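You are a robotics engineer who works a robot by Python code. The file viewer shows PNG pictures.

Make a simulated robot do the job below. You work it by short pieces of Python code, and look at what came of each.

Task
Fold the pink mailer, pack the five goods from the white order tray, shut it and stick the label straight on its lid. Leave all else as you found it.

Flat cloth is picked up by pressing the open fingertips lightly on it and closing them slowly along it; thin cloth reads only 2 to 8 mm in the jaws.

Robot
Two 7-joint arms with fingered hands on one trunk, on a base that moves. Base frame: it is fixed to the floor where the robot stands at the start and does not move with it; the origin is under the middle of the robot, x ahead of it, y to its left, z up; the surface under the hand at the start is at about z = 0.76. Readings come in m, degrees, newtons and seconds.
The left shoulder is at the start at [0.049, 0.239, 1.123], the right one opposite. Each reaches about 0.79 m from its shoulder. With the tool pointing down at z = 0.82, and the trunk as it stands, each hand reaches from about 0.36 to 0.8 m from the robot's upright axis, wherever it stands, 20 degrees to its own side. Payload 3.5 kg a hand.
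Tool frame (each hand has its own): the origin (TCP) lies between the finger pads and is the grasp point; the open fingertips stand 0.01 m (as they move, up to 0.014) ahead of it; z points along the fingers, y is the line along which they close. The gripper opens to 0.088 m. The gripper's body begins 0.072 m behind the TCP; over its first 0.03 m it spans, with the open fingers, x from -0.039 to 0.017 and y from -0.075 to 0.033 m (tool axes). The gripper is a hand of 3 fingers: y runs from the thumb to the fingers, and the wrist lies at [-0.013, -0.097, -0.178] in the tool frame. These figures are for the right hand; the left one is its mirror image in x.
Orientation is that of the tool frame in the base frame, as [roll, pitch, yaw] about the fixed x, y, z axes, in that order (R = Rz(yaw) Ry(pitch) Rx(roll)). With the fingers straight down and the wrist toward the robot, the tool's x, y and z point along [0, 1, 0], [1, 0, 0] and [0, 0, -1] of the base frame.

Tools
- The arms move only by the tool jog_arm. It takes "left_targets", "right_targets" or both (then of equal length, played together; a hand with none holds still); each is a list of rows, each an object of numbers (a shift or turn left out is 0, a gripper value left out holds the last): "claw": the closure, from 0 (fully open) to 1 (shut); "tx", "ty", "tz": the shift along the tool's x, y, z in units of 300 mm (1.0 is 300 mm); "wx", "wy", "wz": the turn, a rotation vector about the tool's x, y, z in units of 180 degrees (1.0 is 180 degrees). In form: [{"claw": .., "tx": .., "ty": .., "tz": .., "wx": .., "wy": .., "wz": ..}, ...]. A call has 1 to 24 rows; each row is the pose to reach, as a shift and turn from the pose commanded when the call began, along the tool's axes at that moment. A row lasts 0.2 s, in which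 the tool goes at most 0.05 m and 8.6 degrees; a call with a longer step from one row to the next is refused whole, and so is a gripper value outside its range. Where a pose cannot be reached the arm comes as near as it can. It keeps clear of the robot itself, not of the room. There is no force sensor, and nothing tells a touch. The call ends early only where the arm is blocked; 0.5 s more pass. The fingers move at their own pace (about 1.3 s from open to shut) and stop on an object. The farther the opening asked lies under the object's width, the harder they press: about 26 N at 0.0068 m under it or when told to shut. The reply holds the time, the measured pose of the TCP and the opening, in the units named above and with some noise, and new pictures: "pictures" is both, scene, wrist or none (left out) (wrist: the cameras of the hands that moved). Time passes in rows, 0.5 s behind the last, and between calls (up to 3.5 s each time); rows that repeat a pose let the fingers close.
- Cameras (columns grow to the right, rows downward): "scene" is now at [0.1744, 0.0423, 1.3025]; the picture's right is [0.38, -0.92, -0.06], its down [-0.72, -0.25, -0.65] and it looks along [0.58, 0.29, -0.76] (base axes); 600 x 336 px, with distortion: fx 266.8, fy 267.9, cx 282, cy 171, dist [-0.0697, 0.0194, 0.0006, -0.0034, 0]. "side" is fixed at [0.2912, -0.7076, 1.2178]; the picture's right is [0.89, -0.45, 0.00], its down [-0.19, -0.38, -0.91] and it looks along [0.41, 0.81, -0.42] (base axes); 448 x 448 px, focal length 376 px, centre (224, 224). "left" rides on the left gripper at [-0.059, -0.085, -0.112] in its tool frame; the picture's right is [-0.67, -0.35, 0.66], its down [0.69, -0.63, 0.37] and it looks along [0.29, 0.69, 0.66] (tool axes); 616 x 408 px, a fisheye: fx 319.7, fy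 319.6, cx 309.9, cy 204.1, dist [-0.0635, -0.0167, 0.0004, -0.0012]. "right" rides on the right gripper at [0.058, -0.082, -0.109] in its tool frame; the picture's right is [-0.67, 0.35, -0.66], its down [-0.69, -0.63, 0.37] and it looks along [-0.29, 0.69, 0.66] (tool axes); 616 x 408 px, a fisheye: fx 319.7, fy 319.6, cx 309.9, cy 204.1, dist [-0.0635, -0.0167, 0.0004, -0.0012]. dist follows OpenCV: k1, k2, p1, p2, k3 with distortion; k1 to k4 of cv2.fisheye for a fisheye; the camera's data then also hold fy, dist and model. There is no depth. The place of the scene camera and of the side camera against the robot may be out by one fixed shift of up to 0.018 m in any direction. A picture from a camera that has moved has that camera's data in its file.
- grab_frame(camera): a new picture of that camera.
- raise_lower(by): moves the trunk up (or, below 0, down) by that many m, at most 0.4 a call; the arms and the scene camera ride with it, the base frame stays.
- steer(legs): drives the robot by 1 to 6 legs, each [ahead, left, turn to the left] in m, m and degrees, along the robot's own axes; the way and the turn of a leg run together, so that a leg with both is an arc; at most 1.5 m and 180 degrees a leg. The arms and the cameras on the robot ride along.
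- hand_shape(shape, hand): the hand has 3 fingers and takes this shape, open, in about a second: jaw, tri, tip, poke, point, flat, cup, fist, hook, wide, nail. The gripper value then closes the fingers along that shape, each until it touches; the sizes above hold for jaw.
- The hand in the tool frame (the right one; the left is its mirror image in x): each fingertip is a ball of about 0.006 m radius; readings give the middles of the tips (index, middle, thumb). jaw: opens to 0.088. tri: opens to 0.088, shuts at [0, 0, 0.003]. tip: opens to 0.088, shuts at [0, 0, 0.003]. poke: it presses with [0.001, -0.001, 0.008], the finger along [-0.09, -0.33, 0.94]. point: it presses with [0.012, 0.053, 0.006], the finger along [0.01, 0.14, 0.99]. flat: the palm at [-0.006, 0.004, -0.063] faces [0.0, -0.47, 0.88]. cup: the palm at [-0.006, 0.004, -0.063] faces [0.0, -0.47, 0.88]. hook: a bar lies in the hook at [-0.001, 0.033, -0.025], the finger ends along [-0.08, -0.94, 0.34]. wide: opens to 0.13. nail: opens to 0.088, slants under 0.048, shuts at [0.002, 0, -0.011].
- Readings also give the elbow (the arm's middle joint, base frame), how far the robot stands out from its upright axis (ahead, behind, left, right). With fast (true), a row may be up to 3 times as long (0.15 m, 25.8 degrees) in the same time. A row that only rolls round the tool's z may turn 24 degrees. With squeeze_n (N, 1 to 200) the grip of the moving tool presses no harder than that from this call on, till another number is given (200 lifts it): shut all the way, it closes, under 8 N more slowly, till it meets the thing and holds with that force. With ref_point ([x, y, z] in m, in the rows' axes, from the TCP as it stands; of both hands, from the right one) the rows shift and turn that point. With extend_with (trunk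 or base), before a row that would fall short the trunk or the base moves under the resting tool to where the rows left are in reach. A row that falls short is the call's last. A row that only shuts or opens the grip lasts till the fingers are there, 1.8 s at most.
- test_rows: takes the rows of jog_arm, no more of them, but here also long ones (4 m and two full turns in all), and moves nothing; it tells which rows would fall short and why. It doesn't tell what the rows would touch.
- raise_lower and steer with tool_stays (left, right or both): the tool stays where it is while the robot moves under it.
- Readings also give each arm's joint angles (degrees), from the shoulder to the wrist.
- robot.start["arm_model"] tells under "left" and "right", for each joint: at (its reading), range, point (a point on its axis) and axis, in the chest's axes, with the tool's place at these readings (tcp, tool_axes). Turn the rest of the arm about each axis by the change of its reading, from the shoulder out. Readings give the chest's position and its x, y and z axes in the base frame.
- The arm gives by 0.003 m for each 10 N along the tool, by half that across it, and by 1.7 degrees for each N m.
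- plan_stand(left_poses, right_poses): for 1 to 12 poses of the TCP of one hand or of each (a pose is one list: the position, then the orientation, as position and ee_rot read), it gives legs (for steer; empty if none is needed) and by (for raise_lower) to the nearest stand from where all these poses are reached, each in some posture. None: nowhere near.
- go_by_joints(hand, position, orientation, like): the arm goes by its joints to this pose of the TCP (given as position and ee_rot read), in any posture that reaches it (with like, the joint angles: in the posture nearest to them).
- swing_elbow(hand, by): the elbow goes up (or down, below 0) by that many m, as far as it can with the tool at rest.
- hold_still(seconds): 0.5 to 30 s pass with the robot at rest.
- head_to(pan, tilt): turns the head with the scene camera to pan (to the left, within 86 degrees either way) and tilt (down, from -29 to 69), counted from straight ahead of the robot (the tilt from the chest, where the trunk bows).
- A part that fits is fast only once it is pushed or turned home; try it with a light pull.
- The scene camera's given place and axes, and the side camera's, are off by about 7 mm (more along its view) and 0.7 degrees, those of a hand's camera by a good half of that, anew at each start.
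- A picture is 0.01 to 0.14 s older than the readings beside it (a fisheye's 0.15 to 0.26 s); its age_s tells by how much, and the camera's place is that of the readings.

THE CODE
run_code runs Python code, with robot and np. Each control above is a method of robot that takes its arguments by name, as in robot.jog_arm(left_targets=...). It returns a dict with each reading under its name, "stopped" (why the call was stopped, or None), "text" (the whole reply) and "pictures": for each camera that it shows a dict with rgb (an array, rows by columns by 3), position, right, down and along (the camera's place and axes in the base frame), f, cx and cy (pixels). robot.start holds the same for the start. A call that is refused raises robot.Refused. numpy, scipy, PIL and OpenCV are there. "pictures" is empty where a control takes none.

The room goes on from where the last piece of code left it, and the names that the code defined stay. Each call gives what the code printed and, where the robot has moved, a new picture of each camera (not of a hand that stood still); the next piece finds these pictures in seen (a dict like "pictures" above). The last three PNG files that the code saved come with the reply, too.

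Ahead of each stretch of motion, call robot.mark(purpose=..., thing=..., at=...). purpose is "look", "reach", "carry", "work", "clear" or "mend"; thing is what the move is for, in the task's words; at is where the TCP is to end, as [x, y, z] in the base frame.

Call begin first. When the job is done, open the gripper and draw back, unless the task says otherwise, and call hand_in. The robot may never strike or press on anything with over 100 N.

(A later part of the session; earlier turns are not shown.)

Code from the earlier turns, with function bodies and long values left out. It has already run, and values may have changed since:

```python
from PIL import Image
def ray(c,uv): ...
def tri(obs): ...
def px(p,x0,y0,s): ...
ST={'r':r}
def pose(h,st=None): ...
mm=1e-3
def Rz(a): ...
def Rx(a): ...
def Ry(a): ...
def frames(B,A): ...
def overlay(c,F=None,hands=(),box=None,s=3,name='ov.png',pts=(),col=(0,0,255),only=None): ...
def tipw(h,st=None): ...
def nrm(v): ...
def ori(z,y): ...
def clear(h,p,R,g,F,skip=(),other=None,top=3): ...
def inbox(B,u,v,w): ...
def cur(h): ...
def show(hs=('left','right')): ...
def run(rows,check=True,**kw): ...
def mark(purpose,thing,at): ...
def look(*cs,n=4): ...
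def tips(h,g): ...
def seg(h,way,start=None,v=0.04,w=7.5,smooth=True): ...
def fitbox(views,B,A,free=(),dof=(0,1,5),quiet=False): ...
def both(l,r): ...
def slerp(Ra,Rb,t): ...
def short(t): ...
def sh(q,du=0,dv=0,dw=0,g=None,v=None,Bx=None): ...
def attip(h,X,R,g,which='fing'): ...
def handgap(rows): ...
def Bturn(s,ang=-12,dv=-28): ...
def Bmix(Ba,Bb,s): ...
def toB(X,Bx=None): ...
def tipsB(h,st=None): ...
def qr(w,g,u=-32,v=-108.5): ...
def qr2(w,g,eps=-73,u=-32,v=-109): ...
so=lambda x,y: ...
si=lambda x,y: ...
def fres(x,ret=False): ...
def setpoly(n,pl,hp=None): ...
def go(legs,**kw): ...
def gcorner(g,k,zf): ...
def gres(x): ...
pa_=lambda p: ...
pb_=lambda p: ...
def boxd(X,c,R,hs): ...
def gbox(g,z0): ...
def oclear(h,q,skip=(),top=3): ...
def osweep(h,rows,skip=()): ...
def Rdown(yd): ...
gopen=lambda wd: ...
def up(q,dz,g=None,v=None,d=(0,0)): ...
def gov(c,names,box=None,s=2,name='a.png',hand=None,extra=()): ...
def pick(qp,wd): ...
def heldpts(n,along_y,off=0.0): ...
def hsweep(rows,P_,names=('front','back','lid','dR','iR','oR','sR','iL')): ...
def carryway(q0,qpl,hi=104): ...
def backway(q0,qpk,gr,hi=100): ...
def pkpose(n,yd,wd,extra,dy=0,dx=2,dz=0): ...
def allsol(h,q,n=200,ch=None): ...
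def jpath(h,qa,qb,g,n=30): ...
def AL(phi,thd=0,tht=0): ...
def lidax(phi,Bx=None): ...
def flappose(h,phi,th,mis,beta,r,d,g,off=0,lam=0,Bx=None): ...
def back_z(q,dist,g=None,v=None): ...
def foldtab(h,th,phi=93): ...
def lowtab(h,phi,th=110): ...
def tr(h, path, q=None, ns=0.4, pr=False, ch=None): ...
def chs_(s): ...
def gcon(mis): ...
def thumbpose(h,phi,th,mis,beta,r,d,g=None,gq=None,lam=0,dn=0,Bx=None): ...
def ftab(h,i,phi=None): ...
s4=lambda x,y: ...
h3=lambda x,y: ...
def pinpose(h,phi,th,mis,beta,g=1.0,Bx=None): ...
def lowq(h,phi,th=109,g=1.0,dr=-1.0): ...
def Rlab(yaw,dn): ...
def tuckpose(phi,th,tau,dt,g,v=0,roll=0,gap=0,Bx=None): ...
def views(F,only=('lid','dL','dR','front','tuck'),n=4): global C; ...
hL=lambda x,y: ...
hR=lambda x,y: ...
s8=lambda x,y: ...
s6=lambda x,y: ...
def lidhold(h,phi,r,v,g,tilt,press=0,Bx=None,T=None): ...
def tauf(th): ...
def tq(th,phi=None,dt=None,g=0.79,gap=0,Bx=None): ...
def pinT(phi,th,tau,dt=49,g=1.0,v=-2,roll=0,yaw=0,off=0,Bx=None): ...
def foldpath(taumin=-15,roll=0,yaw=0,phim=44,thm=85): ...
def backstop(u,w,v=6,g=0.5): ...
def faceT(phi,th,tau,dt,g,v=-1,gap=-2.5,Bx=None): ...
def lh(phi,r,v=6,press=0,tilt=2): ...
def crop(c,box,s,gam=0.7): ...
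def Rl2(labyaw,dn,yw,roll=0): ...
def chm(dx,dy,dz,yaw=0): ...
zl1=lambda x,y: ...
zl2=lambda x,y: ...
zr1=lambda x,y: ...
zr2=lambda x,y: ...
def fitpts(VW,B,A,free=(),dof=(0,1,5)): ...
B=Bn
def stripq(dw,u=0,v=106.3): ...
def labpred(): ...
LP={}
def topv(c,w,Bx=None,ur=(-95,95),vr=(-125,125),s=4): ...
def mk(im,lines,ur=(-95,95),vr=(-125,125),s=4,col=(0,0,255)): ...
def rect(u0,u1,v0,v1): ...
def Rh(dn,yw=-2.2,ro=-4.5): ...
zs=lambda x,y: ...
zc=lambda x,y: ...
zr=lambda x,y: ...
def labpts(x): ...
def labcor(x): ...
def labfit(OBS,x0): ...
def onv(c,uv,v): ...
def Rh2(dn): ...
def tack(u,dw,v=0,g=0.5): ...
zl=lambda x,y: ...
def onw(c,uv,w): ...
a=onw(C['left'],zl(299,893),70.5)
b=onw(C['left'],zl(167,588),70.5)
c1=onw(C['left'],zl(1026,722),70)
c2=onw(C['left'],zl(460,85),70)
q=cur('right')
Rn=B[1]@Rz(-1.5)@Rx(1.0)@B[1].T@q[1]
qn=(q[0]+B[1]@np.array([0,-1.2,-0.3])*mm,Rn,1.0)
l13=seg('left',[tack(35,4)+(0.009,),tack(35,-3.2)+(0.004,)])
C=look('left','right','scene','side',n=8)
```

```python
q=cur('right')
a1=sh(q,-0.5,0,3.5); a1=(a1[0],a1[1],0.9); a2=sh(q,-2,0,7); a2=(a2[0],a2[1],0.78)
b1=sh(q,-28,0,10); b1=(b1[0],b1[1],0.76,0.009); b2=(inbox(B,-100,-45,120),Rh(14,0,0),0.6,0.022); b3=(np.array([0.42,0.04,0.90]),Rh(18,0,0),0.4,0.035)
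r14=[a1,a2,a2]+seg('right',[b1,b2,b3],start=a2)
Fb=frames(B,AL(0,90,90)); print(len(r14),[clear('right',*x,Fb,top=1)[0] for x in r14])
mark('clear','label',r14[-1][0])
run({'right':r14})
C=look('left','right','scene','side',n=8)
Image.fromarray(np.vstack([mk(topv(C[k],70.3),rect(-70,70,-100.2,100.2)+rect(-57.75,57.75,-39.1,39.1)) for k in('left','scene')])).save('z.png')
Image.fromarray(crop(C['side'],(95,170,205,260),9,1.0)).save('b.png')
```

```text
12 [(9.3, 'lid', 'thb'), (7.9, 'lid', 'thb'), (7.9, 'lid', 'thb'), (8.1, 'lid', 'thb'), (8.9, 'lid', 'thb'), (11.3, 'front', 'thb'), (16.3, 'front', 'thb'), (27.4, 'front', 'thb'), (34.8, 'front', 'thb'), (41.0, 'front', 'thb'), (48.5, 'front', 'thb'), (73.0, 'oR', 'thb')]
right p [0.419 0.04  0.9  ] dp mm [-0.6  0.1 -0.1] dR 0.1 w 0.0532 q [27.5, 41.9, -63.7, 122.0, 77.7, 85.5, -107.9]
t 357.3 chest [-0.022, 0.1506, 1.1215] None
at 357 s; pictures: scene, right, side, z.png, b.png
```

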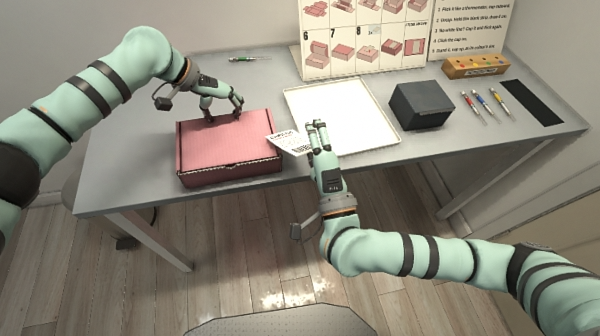

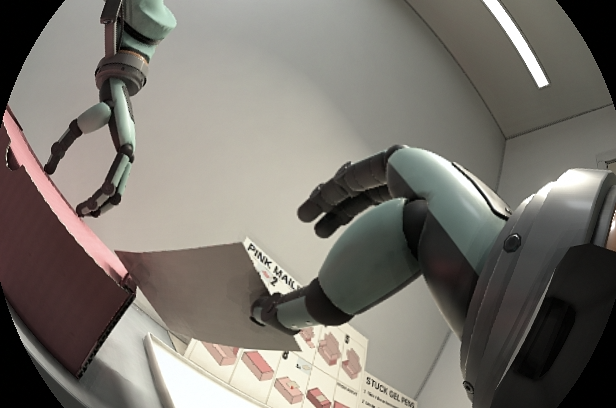

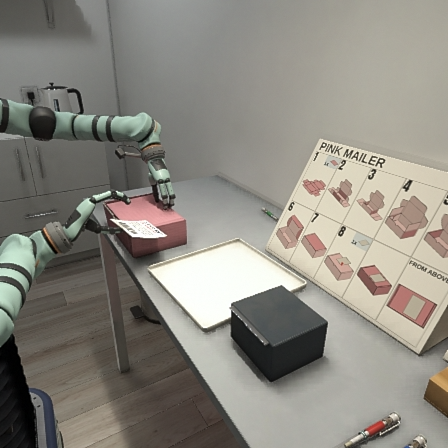

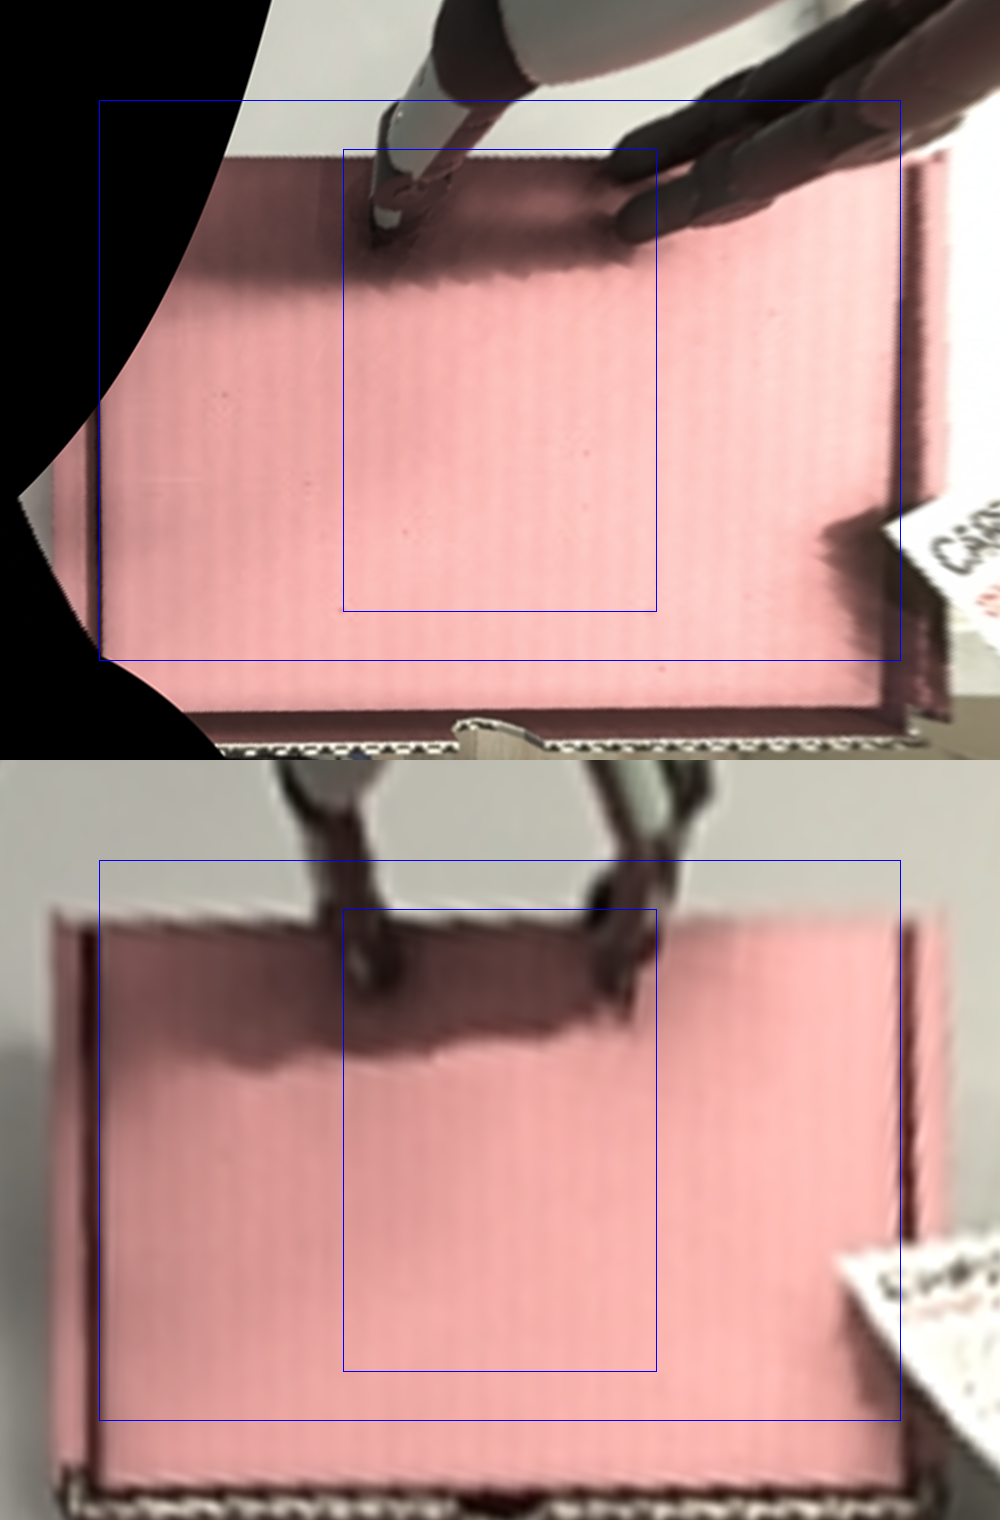

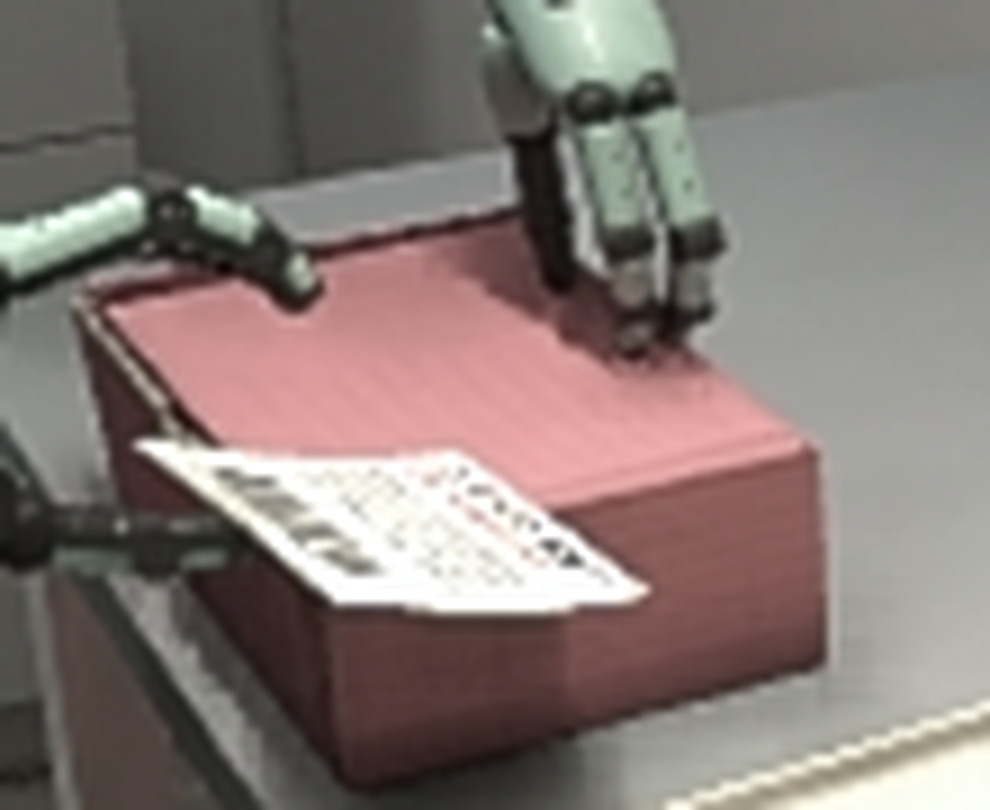

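```python
print(ST['r']['right_fingertips'],ST['r']['right_gripper_width']); show()
Image.fromarray(crop(C['right'],(60,190,360,408),3.6,0.7)).save('a.png')
Image.fromarray(crop(C['left'],(280,0,520,160),4.5,1.0)).save('ov.png')
Image.fromarray(crop(C['scene'],(165,95,345,200),6,1.0)).save('z.png')
```

```text
[[0.0053, 0.0325, 0.0037], [-0.0088, 0.0323, 0.0025], [0.0004, -0.0333, 0.0033]] 0.0532
left p [0.56  0.211 0.841] dp mm [ 1.3 -0.8  4.8] dR 0.5 w 0.0441 q [73.1, 32.9, -53.0, 61.5, 115.1, -75.1, -28.4]
right p [0.419 0.04  0.9  ] dp mm [-0.6  0.1 -0.1] dR 0.1 w 0.0532 q [27.5, 41.9, -63.7, 122.0, 77.7, 85.5, -107.9]
t 357.3 chest [-0.022, 0.1506, 1.1215] None
at 357 s; pictures: a.png, ov.png, z.png
```

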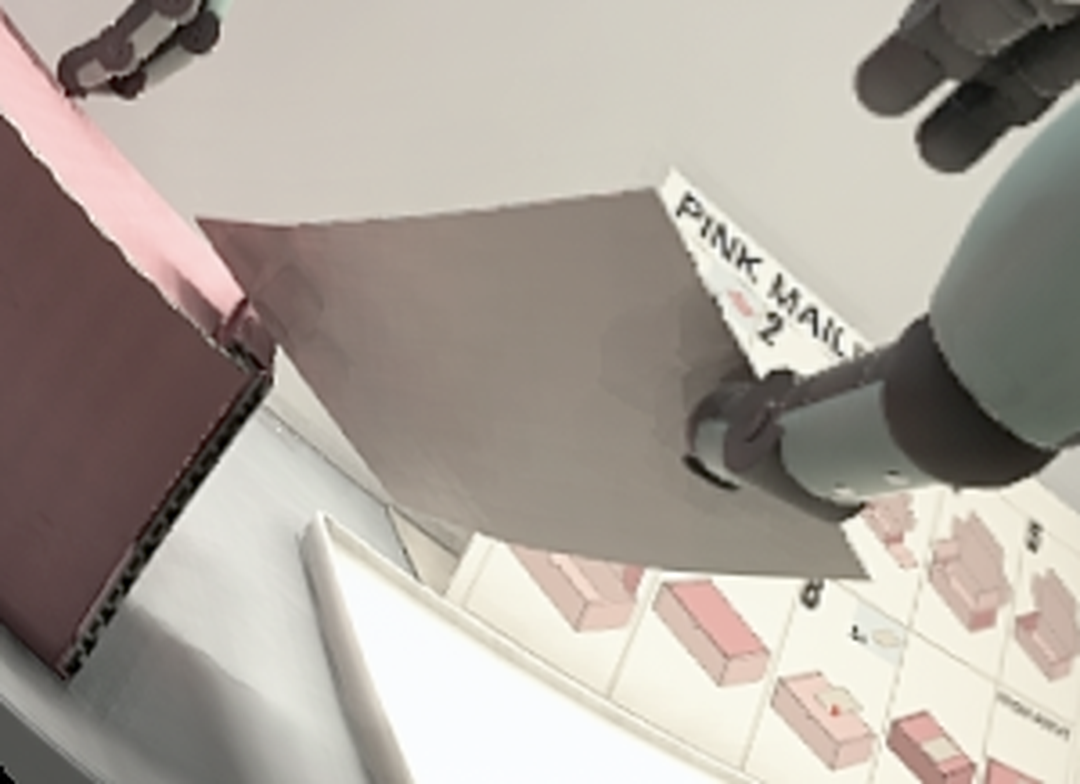

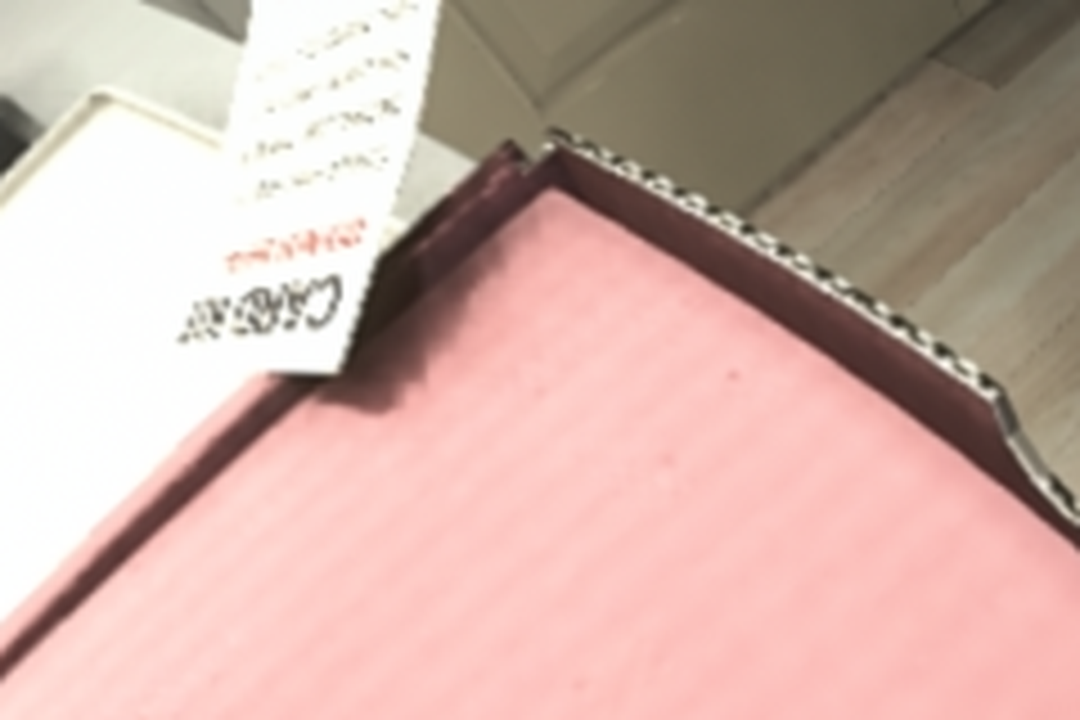

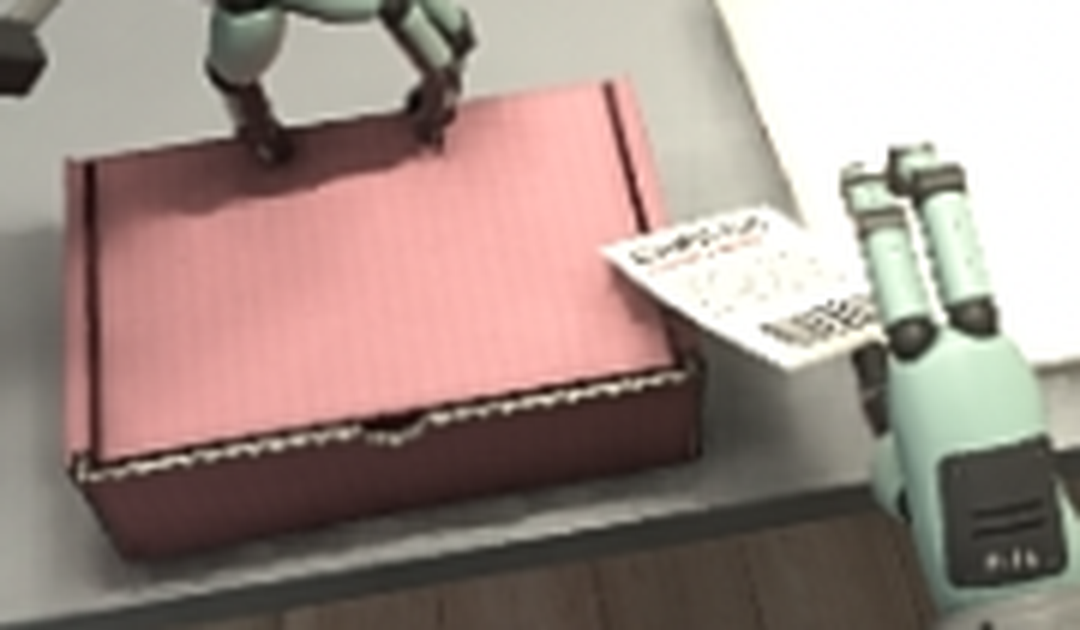

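```python
zr=lambda x,y:px((x,y),60,190,3.6); zl=lambda x,y:px((x,y),280,0,4.5); zc=lambda x,y:px((x,y),165,95,6); zs=lambda x,y:px((x,y),95,170,9)
VW=[(C['left'],{('lid',278.7,-100.2,-1.2):zl(551,188),('front',-140,-108):zl(556,143)}),
    (C['right'],{('front',-140,-108):zr(268,378),('base',-72.3,-108):zr(66,678)}),
    (C['side'],{('base',-73.3,-109.5):zs(365,790),('base',73.3,-109.5):zs(826,668)}),
    (C['scene'],{('front',-140,-108):zc(692,374),('front',-140,108):zc(78,475),('lid',141.1,-100.2):zc(603,84),('lid',141.1,100.2):zc(97,162)})]
Bn,An=fitbox(VW,B,AL(0,90,90),free=('lid',),dof=(0,1,5)); print('phi',180-An['back']-An['lid'])
Bold=B; B=Bn
OBS={'fL':[(C['left'],zl(337,374)),(C['scene'],zc(600,248)),(C['right'],zr(197,217)),(C['side'],zs(457,451))],'fR':[(C['scene'],zc(765,205)),(C['side'],zs(650,591)),(C['right'],zr(395,505))],
'nL':[(C['scene'],zc(785,370)),(C['right'],zr(655,187)),(C['side'],zs(133,443))],'nR':[(C['side'],zs(335,603)),(C['right'],zr(868,578))]}
for n,o in OBS.items():
    X,e=tri(o); LP[n]=toB(X)[0]; print(n,LP[n].round(1),e)
print('tips',tipsB('right').round(1),'TCP',toB(pose('right')[0]).round(1)); print('left',tipsB('left').round(1))
xL=labfit(OBS,np.array([-108,-160,110,25,0,20,15,10.]))
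```

```text
box [0.506 0.206 0.761] rpy [0.  0.  4.5] {'back': 92.5, 'lid': 89.7, 'ebL': 90.0, 'ebR': 90.0, 'oL': 90.0, 'front': 86.0, 'efL': 90.0, 'efR': 90.0, 'sL': 90.0, 'iL': 90.0, 'oR': 90.0, 'sR': 90.0, 'iR': 90.0, 'dL': 90.0, 'dR': 90.0, 'tuck': 90.0} res [0.8 2.8 5.7 2.8 3.3 0.8 2.1 2.1 0.8 0.9]
phi -2.185875653628088
fL [-21.5 -82.   78.2] [array([-0.,  0.]), array([0.5, 0.2]), array([-1. , -1.3]), array([ 0.2, -0.1])]
fR [   3.2 -151.    58.4] [array([0.4, 0. ]), array([0. , 0.3]), array([-0.8, -1.6])]
nL [-117.1 -126.6  120.7] [array([0.9, 0.3]), array([-3.6, -1. ]), array([ 0.1, -0.4])]
nR [ -92.8 -196.9  101.4] [array([-0. , -0.3]), array([-0.1,  1. ])]
tips [[ -85.6 -153.2  168.4]
 [ -86.9 -167.3  168.6]
 [-106.4 -158.1  105.9]] TCP [[ -99.2 -158.5  138.6]]
left [[ 51.2 -27.6  77.2]
 [ 64.7 -26.6  77.5]
 [ 52.7  30.1  77.9]]
near u,v,w, yaw, roll, slopes [-103.1 -163.6  111.7   19.9   14.8   37.4   14.8   17.8] res 1.6
{'nL': array([-116. , -128.1,  121.7]), 'nR': array([ -90.3, -199.2,  101.7]), 'fL': array([-21.6, -81.8,  78.1]), 'fR': array([   4. , -152.9,   58.1]), '1L': array([ -89.2, -112.1,   99.1]), '1R': array([ -63.6, -183.2,   79.1]), '2L': array([-55.1, -97. ,  89.5]), '2R': array([ -29.4, -168.2,   69.6])}
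at 357 s; pictures: none, as the robot has not moved
```

```python
Cr=look('right',n=12)['right']; p,R=pose('right')
Tt=tips('right',0.4); print(Tt[2],ST['r']['right_fingertips'][2])
th_c=p+R@np.array([0.0002,-0.033,0.0025])
d1=ray(Cr,zr(655,187))[0]; d2=ray(Cr,zr(868,578))[0]; npl=nrm(np.cross(d1,d2))
for slope in (25,31,37):
  for rad in (6,7):
    Rl_=B[1]@Rz(19.5)@Rx(15)@Ry(slope); n=Rl_[:,2]; cp=th_c+rad*mm*n
    t=-((cp-Cr['position'])@npl)/(Rl_[:,0]@npl)
    a=Cr['position']+d1*((cp-Cr['position'])@n)/(d1@n); b=Cr['position']+d2*((cp-Cr['position'])@n)/(d2@n)
    print(slope,rad,'edge behind contact',round(-t/mm,1),'width',round(np.linalg.norm(a-b)/mm,1),'nL',toB(a)[0].round(1),'nR',toB(b)[0].round(1),'in tool',(R.T@(cp+t*Rl_[:,0]-th_c)/mm).round(1))
overlay(Cr,None,(),(220,260,330,370),9,'a.png',pts=[th_c])
im=np.array(Image.open('a.png')); Image.fromarray((255*(im/255)**0.55).astype(np.uint8)).save('a.png')
```

```text
[ 0.    -0.033  0.002] [0.0004, -0.0333, 0.0033]
25 6 edge behind contact 2.0 width 75.3 nL [-117.  -128.1  121.5] nR [ -92.7 -196.7  102. ] in tool [-1.3  6.1 -0.7]
25 7 edge behind contact 1.1 width 76.2 nL [-115.6 -128.4  121.8] nR [ -91.  -197.7  102.1] in tool [-1.   7.   0.3]
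31 6 edge behind contact 2.4 width 75.5 nL [-116.7 -128.1  121.6] nR [ -92.3 -196.9  102. ] in tool [-1.2  6.3 -0.5]
31 7 edge behind contact 1.7 width 76.3 nL [-115.4 -128.4  121.9] nR [ -90.8 -197.9  102.1] in tool [-1.   7.1  0.4]
37 6 edge behind contact 2.9 width 75.7 nL [-116.3 -128.2  121.6] nR [ -91.9 -197.2  102. ] in tool [-1.2  6.6 -0.2]
37 7 edge behind contact 2.3 width 76.4 nL [-115.2 -128.5  122. ] nR [ -90.5 -198.1  102.1] in tool [-0.9  7.3  0.6]
at 357 s; pictures: a.png
```

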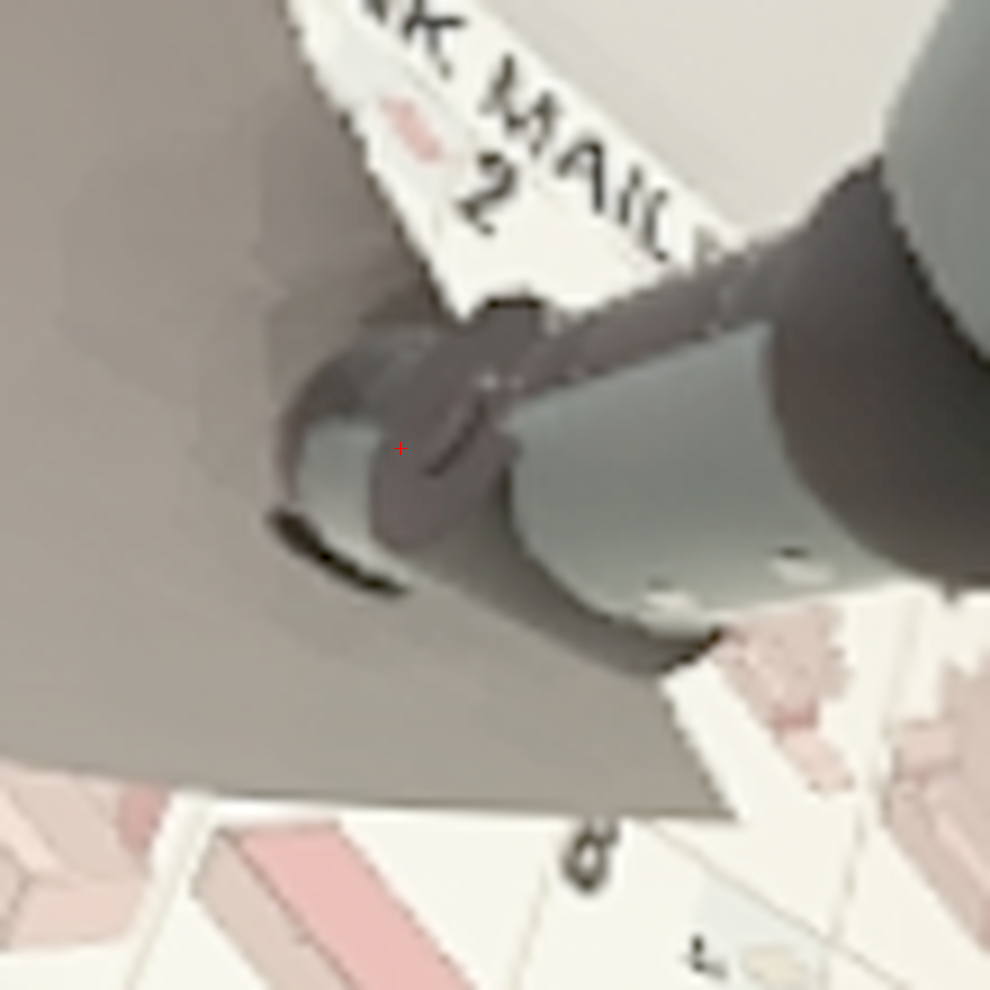

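```python
def pinq(dw,u=-29.5,v=-106.3,g=0.5):
    R=B[1]@ori((0,0,-1),(0,-1,0)); return attip('left',inbox(B,u,v,72.5+6+dw),R,g,'fing')
q=cur('left')
l15=seg('left',[up(q,0.02)+(0.014,),(0.5*(q[0]+pinq(30)[0])+np.array([0,0,0.022]),slerp(q[1],pinq(0)[1],0.6),0.5,0.028),pinq(22)+(0.02,)])
print([np.round(toB(x[0])[0]) for x in l15],handgap(both(l15,[cur('right')])))
mark('mend','label',l15[-1][0])
run({'left':l15}); print(tipsB('left').round(1))
C=look('left','right','scene','side',n=8)
Fb=frames(B,AL(-2,90,90))
pts=[inbox(B,u,-106.3,72.5) for u in(-22.5,-36.5)]
overlay(C['left'],Fb,(),(150,60,450,330),3.6,'ov.png',pts=pts+list(tipw('left')),only=('sR','lid'))
Image.fromarray(crop(C['right'],(60,150,360,408),3.6,0.7)).save('a.png')
overlay(C['scene'],Fb,(),(215,95,345,190),8,'z.png',pts=pts,only=('sR','lid'))
```

```text
[array([43., -7., 93.]), array([ 24., -26., 110.]), array([  7., -42., 115.]), array([ -6., -55., 115.]), array([-19., -67., 111.]), array([-31., -79., 103.])] [156, 129, 105, 86, 68, 52]
left p [0.483 0.125 0.864] dp mm [ 2.4 -0.  -0.8] dR 0.4 w 0.0437 q [74.6, 31.8, -58.2, 81.5, 106.8, -71.9, -9.7]
t 359.8 chest [-0.0184, 0.1508, 1.1227] None
[[ -34.2 -106.9   99.5]
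 [ -19.2 -107.3   98.6]
 [ -29.4  -49.6  100.4]]
at 360 s; pictures: scene, left, side, ov.png, a.png, z.png
```

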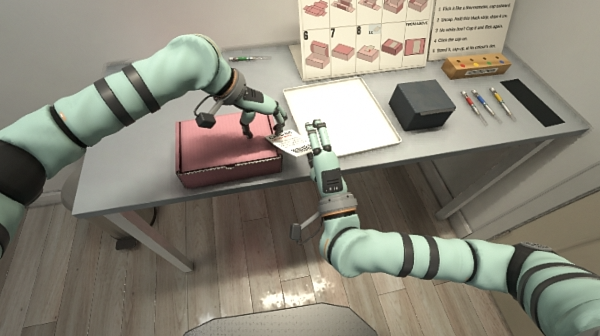

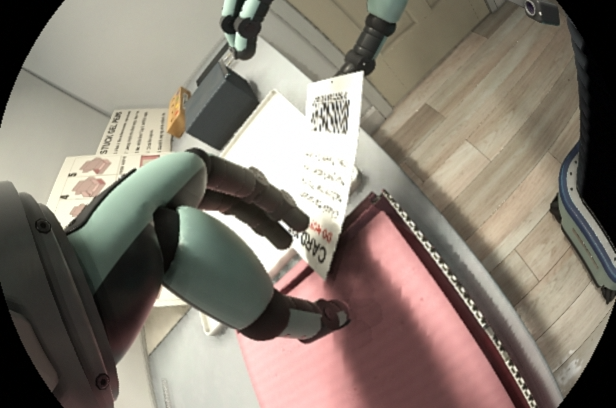

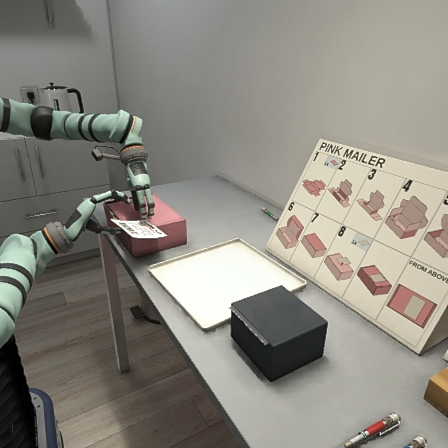

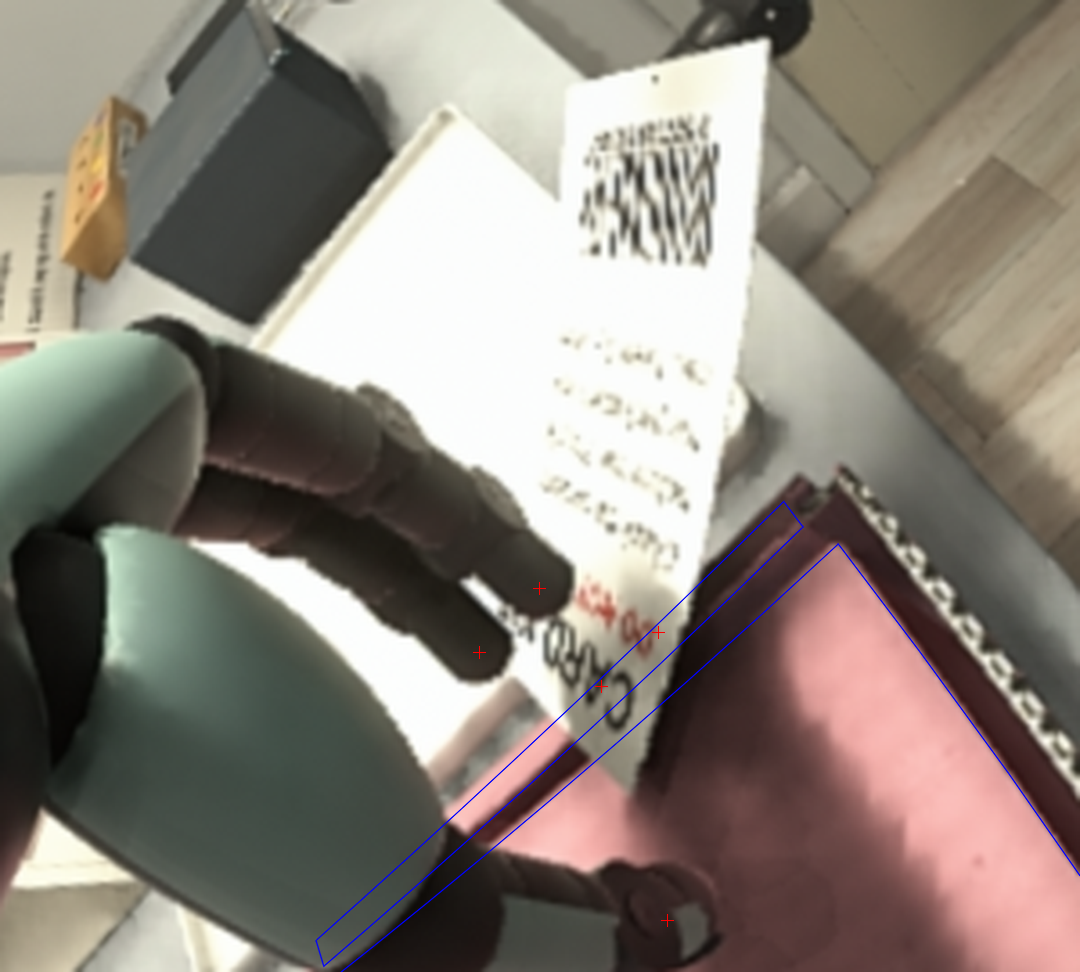

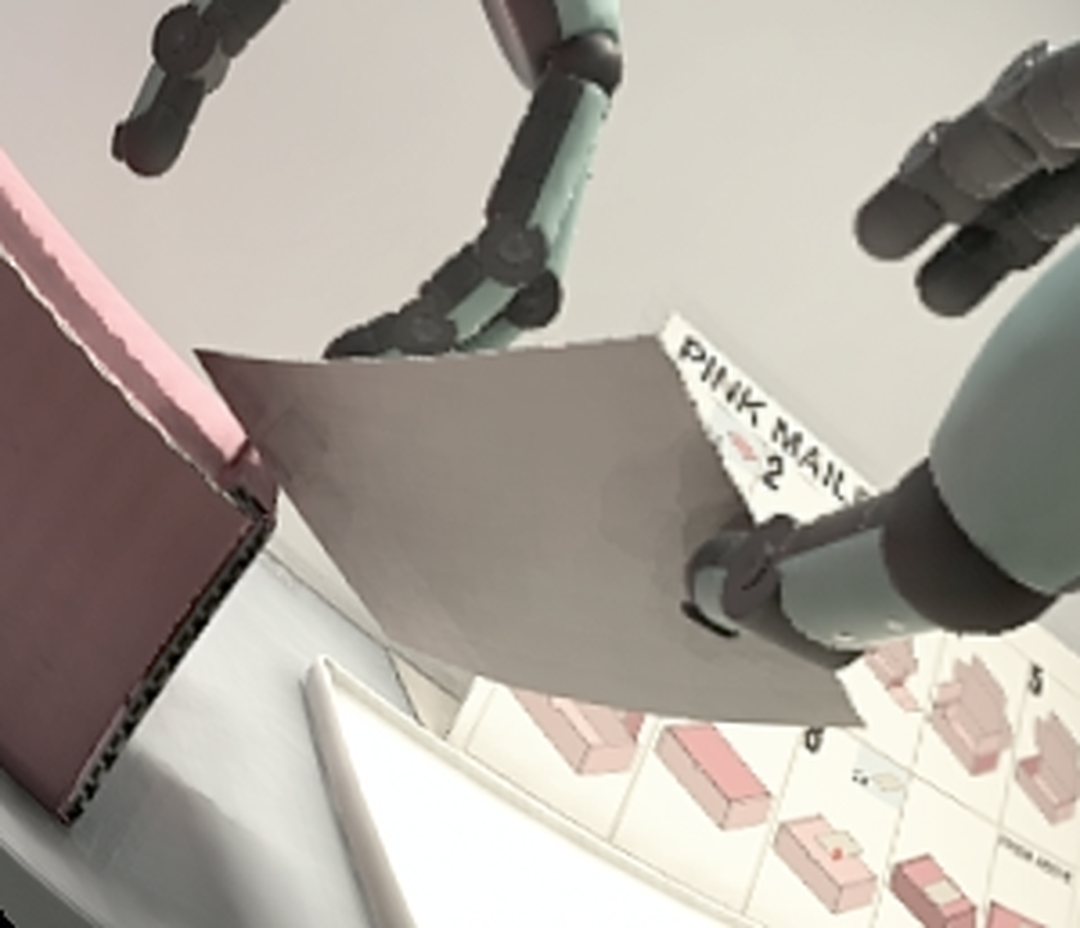

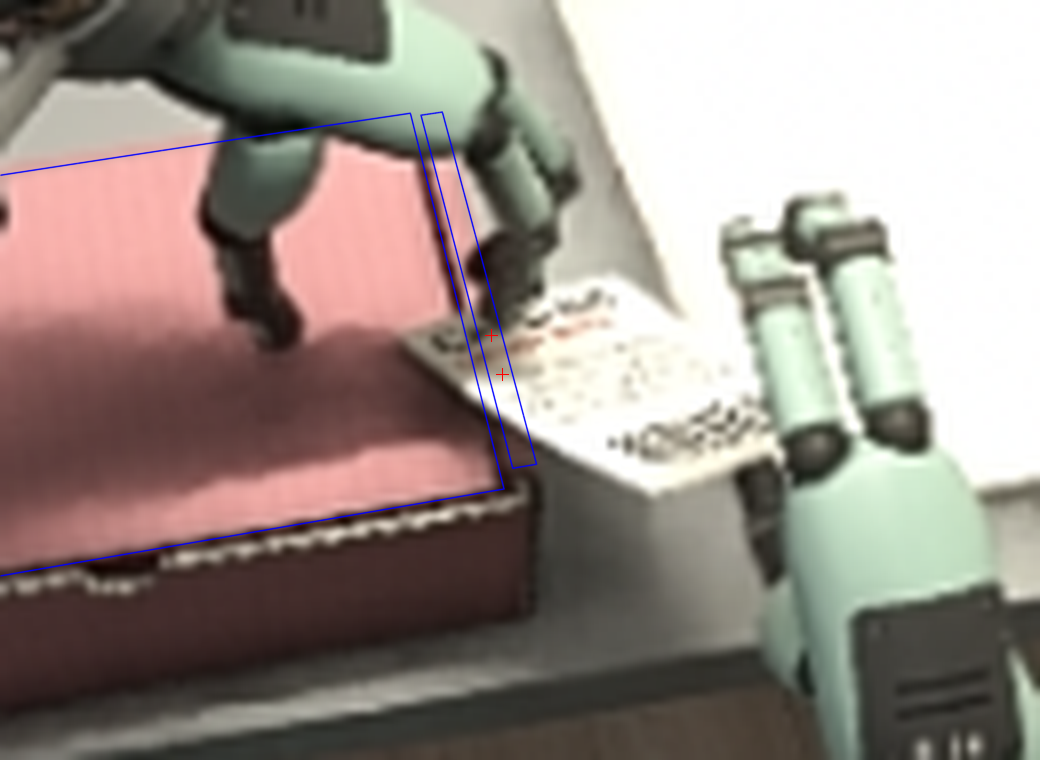

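```python
l16=seg('left',[pinq(11,-32,-106.6)+(0.006,),pinq(-0.5,-32,-106.6)+(0.004,)])
mark('mend','label',l16[-1][0])
run({'left':l16}); print(tipsB('left').round(1))
C=look('left','right','scene','side',n=8)
overlay(C['left'],None,(),(150,0,450,300),3.4,'ov.png')
Image.fromarray(crop(C['right'],(60,150,360,408),3.6,0.7)).save('a.png')
Image.fromarray(crop(C['side'],(85,185,205,265),9,1.0)).save('b.png')
```

```text
left p [0.48  0.124 0.843] dp mm [ 2.3 -0.2  1.1] dR 0.5 w 0.0437 q [72.5, 30.9, -58.6, 80.8, 104.7, -70.1, -11.4]
t 361.2 chest [-0.0189, 0.1508, 1.1227] None
[[ -36.7 -107.4   79. ]
 [ -21.6 -107.4   78.6]
 [ -32.1  -50.1   79.8]]
at 362 s; pictures: scene, left, side, ov.png, a.png, b.png
```

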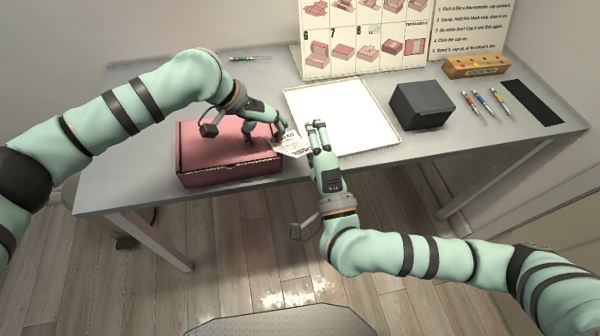

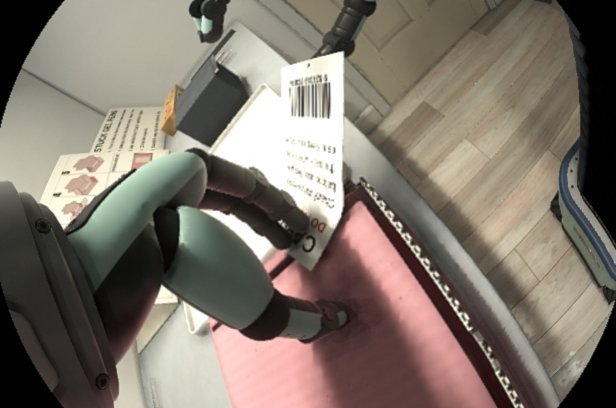

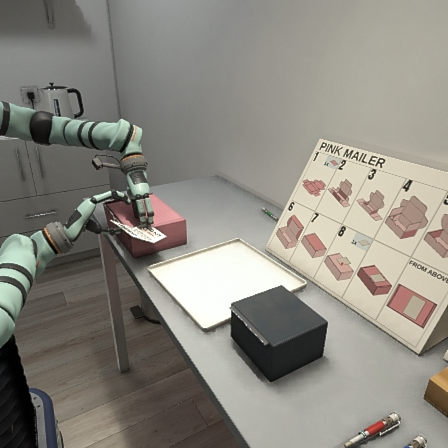

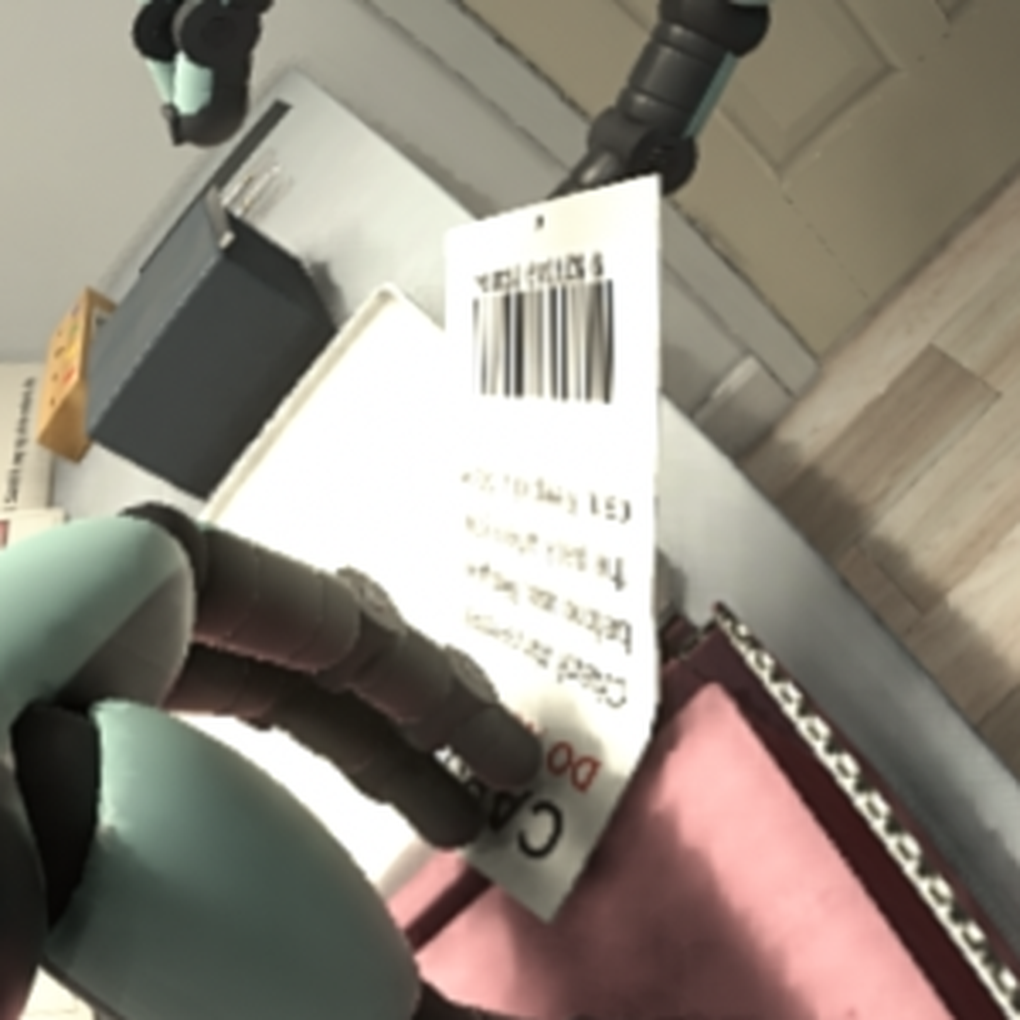

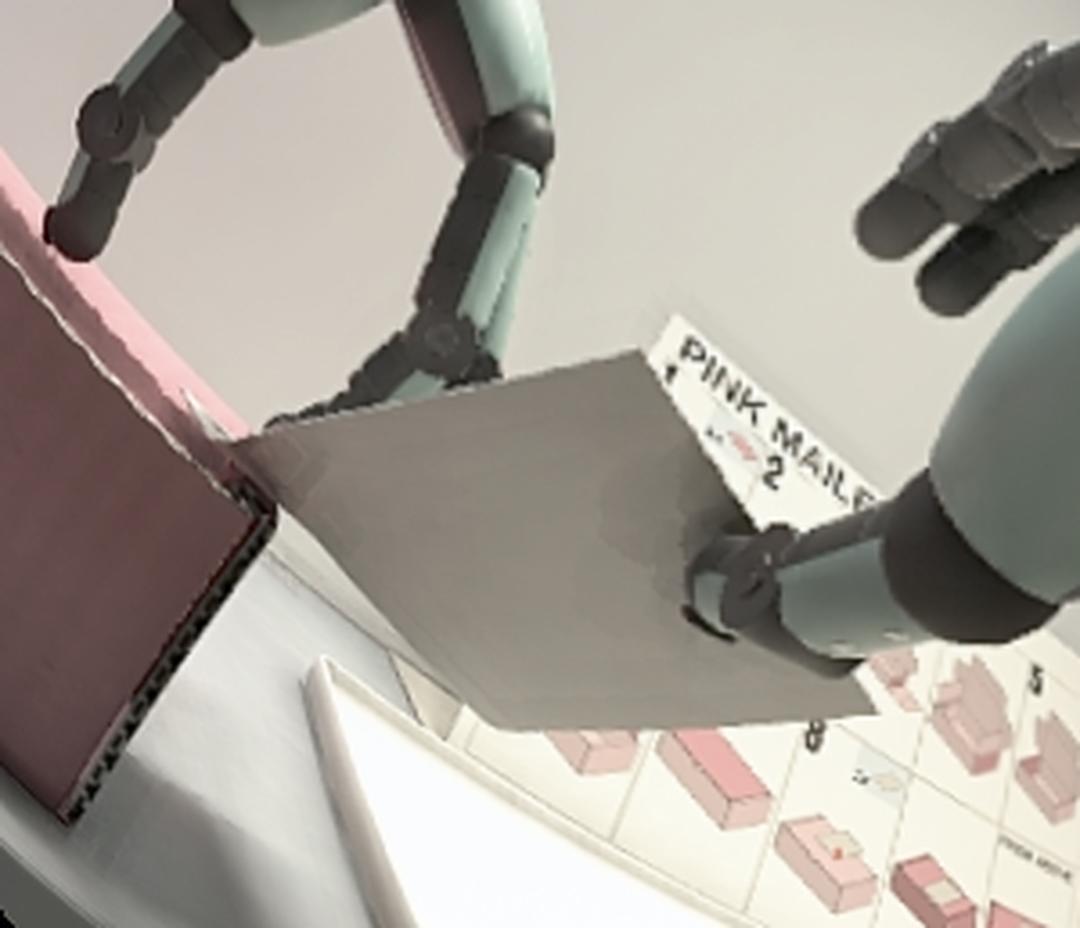

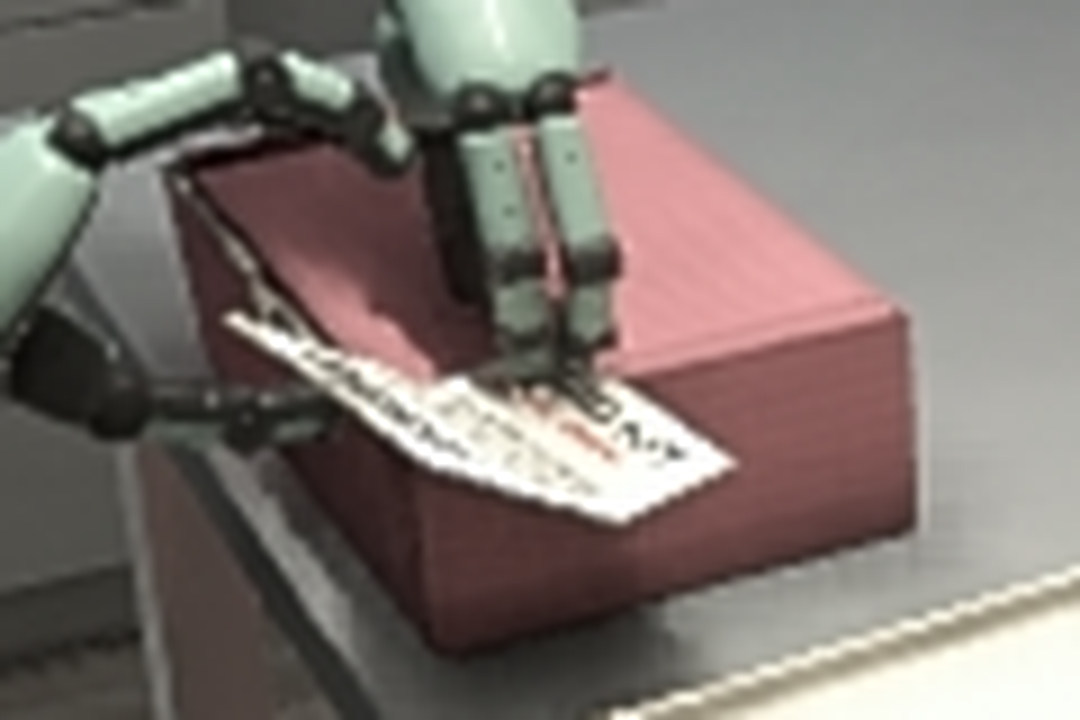

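```python
zl=lambda x,y:px((x,y),150,0,3.4); zr=lambda x,y:px((x,y),60,150,3.6); zs=lambda x,y:px((x,y),85,185,9)
OBS={'nL':[(C['left'],zl(659,174)),(C['right'],zr(641,348)),(C['side'],zs(224,318))],'nR':[(C['left'],zl(445,231)),(C['right'],zr(875,712)),(C['side'],zs(418,460))],
'2R':[(C['right'],zr(505,729)),(C['side'],zs(620,525))],'2L':[(C['left'],zl(652,732)),(C['right'],zr(236,441))],'fL':[(C['left'],zl(550,919)),(C['right'],zr(183,390))],'fR':[(C['side'],zs(739,463))]}
for n,o in OBS.items():
    if len(o)>1: X,e=tri(o); LP[n]=toB(X)[0]; print(n,LP[n].round(1),e)
xL=labfit(OBS,np.array([-103,-163,111,20,12,35,35,-10.]))
print(tipsB('right').round(1))
```

```text
nL [-118.7 -128.1  117.3] [array([-2.7, -0.7]), array([-2.1, -0.1]), array([-0.4,  0.3])]
nR [ -92.7 -197.5  103.5] [array([ 2.2, -1.5]), array([-0.2, -0.6]), array([ 0.8, -0.2])]
2R [ -37.8 -171.    60.9] [array([-0.3,  2.2]), array([ 0. , -0.7])]
2L [-57.8 -97.8  72.3] [array([-4. , -3.7]), array([-4.4, -0.2])]
fL [-27.4 -84.7  70.7] [array([-2.2, -1.9]), array([-2.1, -0.2])]
near u,v,w, yaw, roll, slopes [-105.2 -163.6  110.2   21.     9.4   41.5   27.1    6.4] res 12.2
{'nL': array([-119. , -127.6,  116.6]), 'nR': array([ -91.4, -199.6,  103.8]), 'fL': array([-27.1, -84.1,  69.9]), 'fR': array([   0.5, -156.2,   57.1]), '1L': array([ -93.6, -113.4,   91.4]), '1R': array([ -66. , -185.4,   78.7]), '2L': array([-62.6, -98.5,  74.1]), '2R': array([ -35. , -170.5,   61.4])}
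[[ -85.  -152.7  168.7]
 [ -86.3 -166.8  168.9]
 [-106.8 -158.   105.9]]
at 362 s; pictures: none, as the robot has not moved
```

```python
q=cur('right'); thc=q[0]+q[1]@tips('right',0.4)[2]; print(toB(thc))
Rg=B[1]@Rz(20.5)@Rx(8)@Ry(20)@ori((1,0,0),(0,0,1))
def atth(X,R,g): return (X-R@tips('right',g)[2],R,g)
X1=thc+B[1]@np.array([0.8,0.3,-2])*mm
gs=[0.47,0.54,0.61,0.68,0.75,0.82,0.89]
r17=[atth(thc+(X1-thc)*min(1,(i+1)/3),slerp(q[1],Rg,(i+1)/5),g) for i,g in enumerate(gs)]
print([np.round(toB(x[0])[0]) for x in r17],handgap(both([cur('left')],r17)),[clear('right',*x,Fb,top=1)[0] for x in r17][-1],osweep('right',r17)[0])
mark('mend','label',r17[-1][0])
run({'right':r17},squeeze_n=200); print(tipsB('right').round(1),ST['r']['right_fingertips'])
C=look('left','right','scene','side',n=8)
overlay(C['left'],None,(),(200,0,450,280),3.6,'ov.png',pts=list(tipw('right')))
Image.fromarray(crop(C['right'],(100,150,400,408),3.6,0.7)).save('a.png')
Image.fromarray(crop(C['side'],(85,185,205,265),9,1.0)).save('b.png')
```

```text
[[-107.074 -158.597  106.949]]
[array([ -99., -159.,  135.]), array([-100., -159.,  132.]), array([-100., -159.,  128.]), array([-101., -159.,  125.]), array([-102., -159.,  122.]), array([-103., -159.,  120.]), array([-104., -159.,  117.])] [53, 53, 53, 54, 56, 57, 59] (61.5, 'oR', 'thb') ((97.8, 'rimN', 'thb'), 2)
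right p [0.414 0.039 0.878] dp mm [-0.3 -0.2 -0.4] dR 0.1 w 0.0139 q [33.7, 55.9, -71.9, 120.8, 78.9, 72.9, -72.9]
t 364.2 chest [-0.0188, 0.1505, 1.1227] None
[[-102.1 -155.3  124.9]
 [ -95.9 -167.3  125.8]
 [-107.2 -158.2  109.1]] [[0.0042, 0.0089, 0.001], [-0.0089, 0.012, 0.0016], [0.0011, -0.0077, 0.0009]]
at 364 s; pictures: scene, right, side, ov.png, a.png, b.png
```

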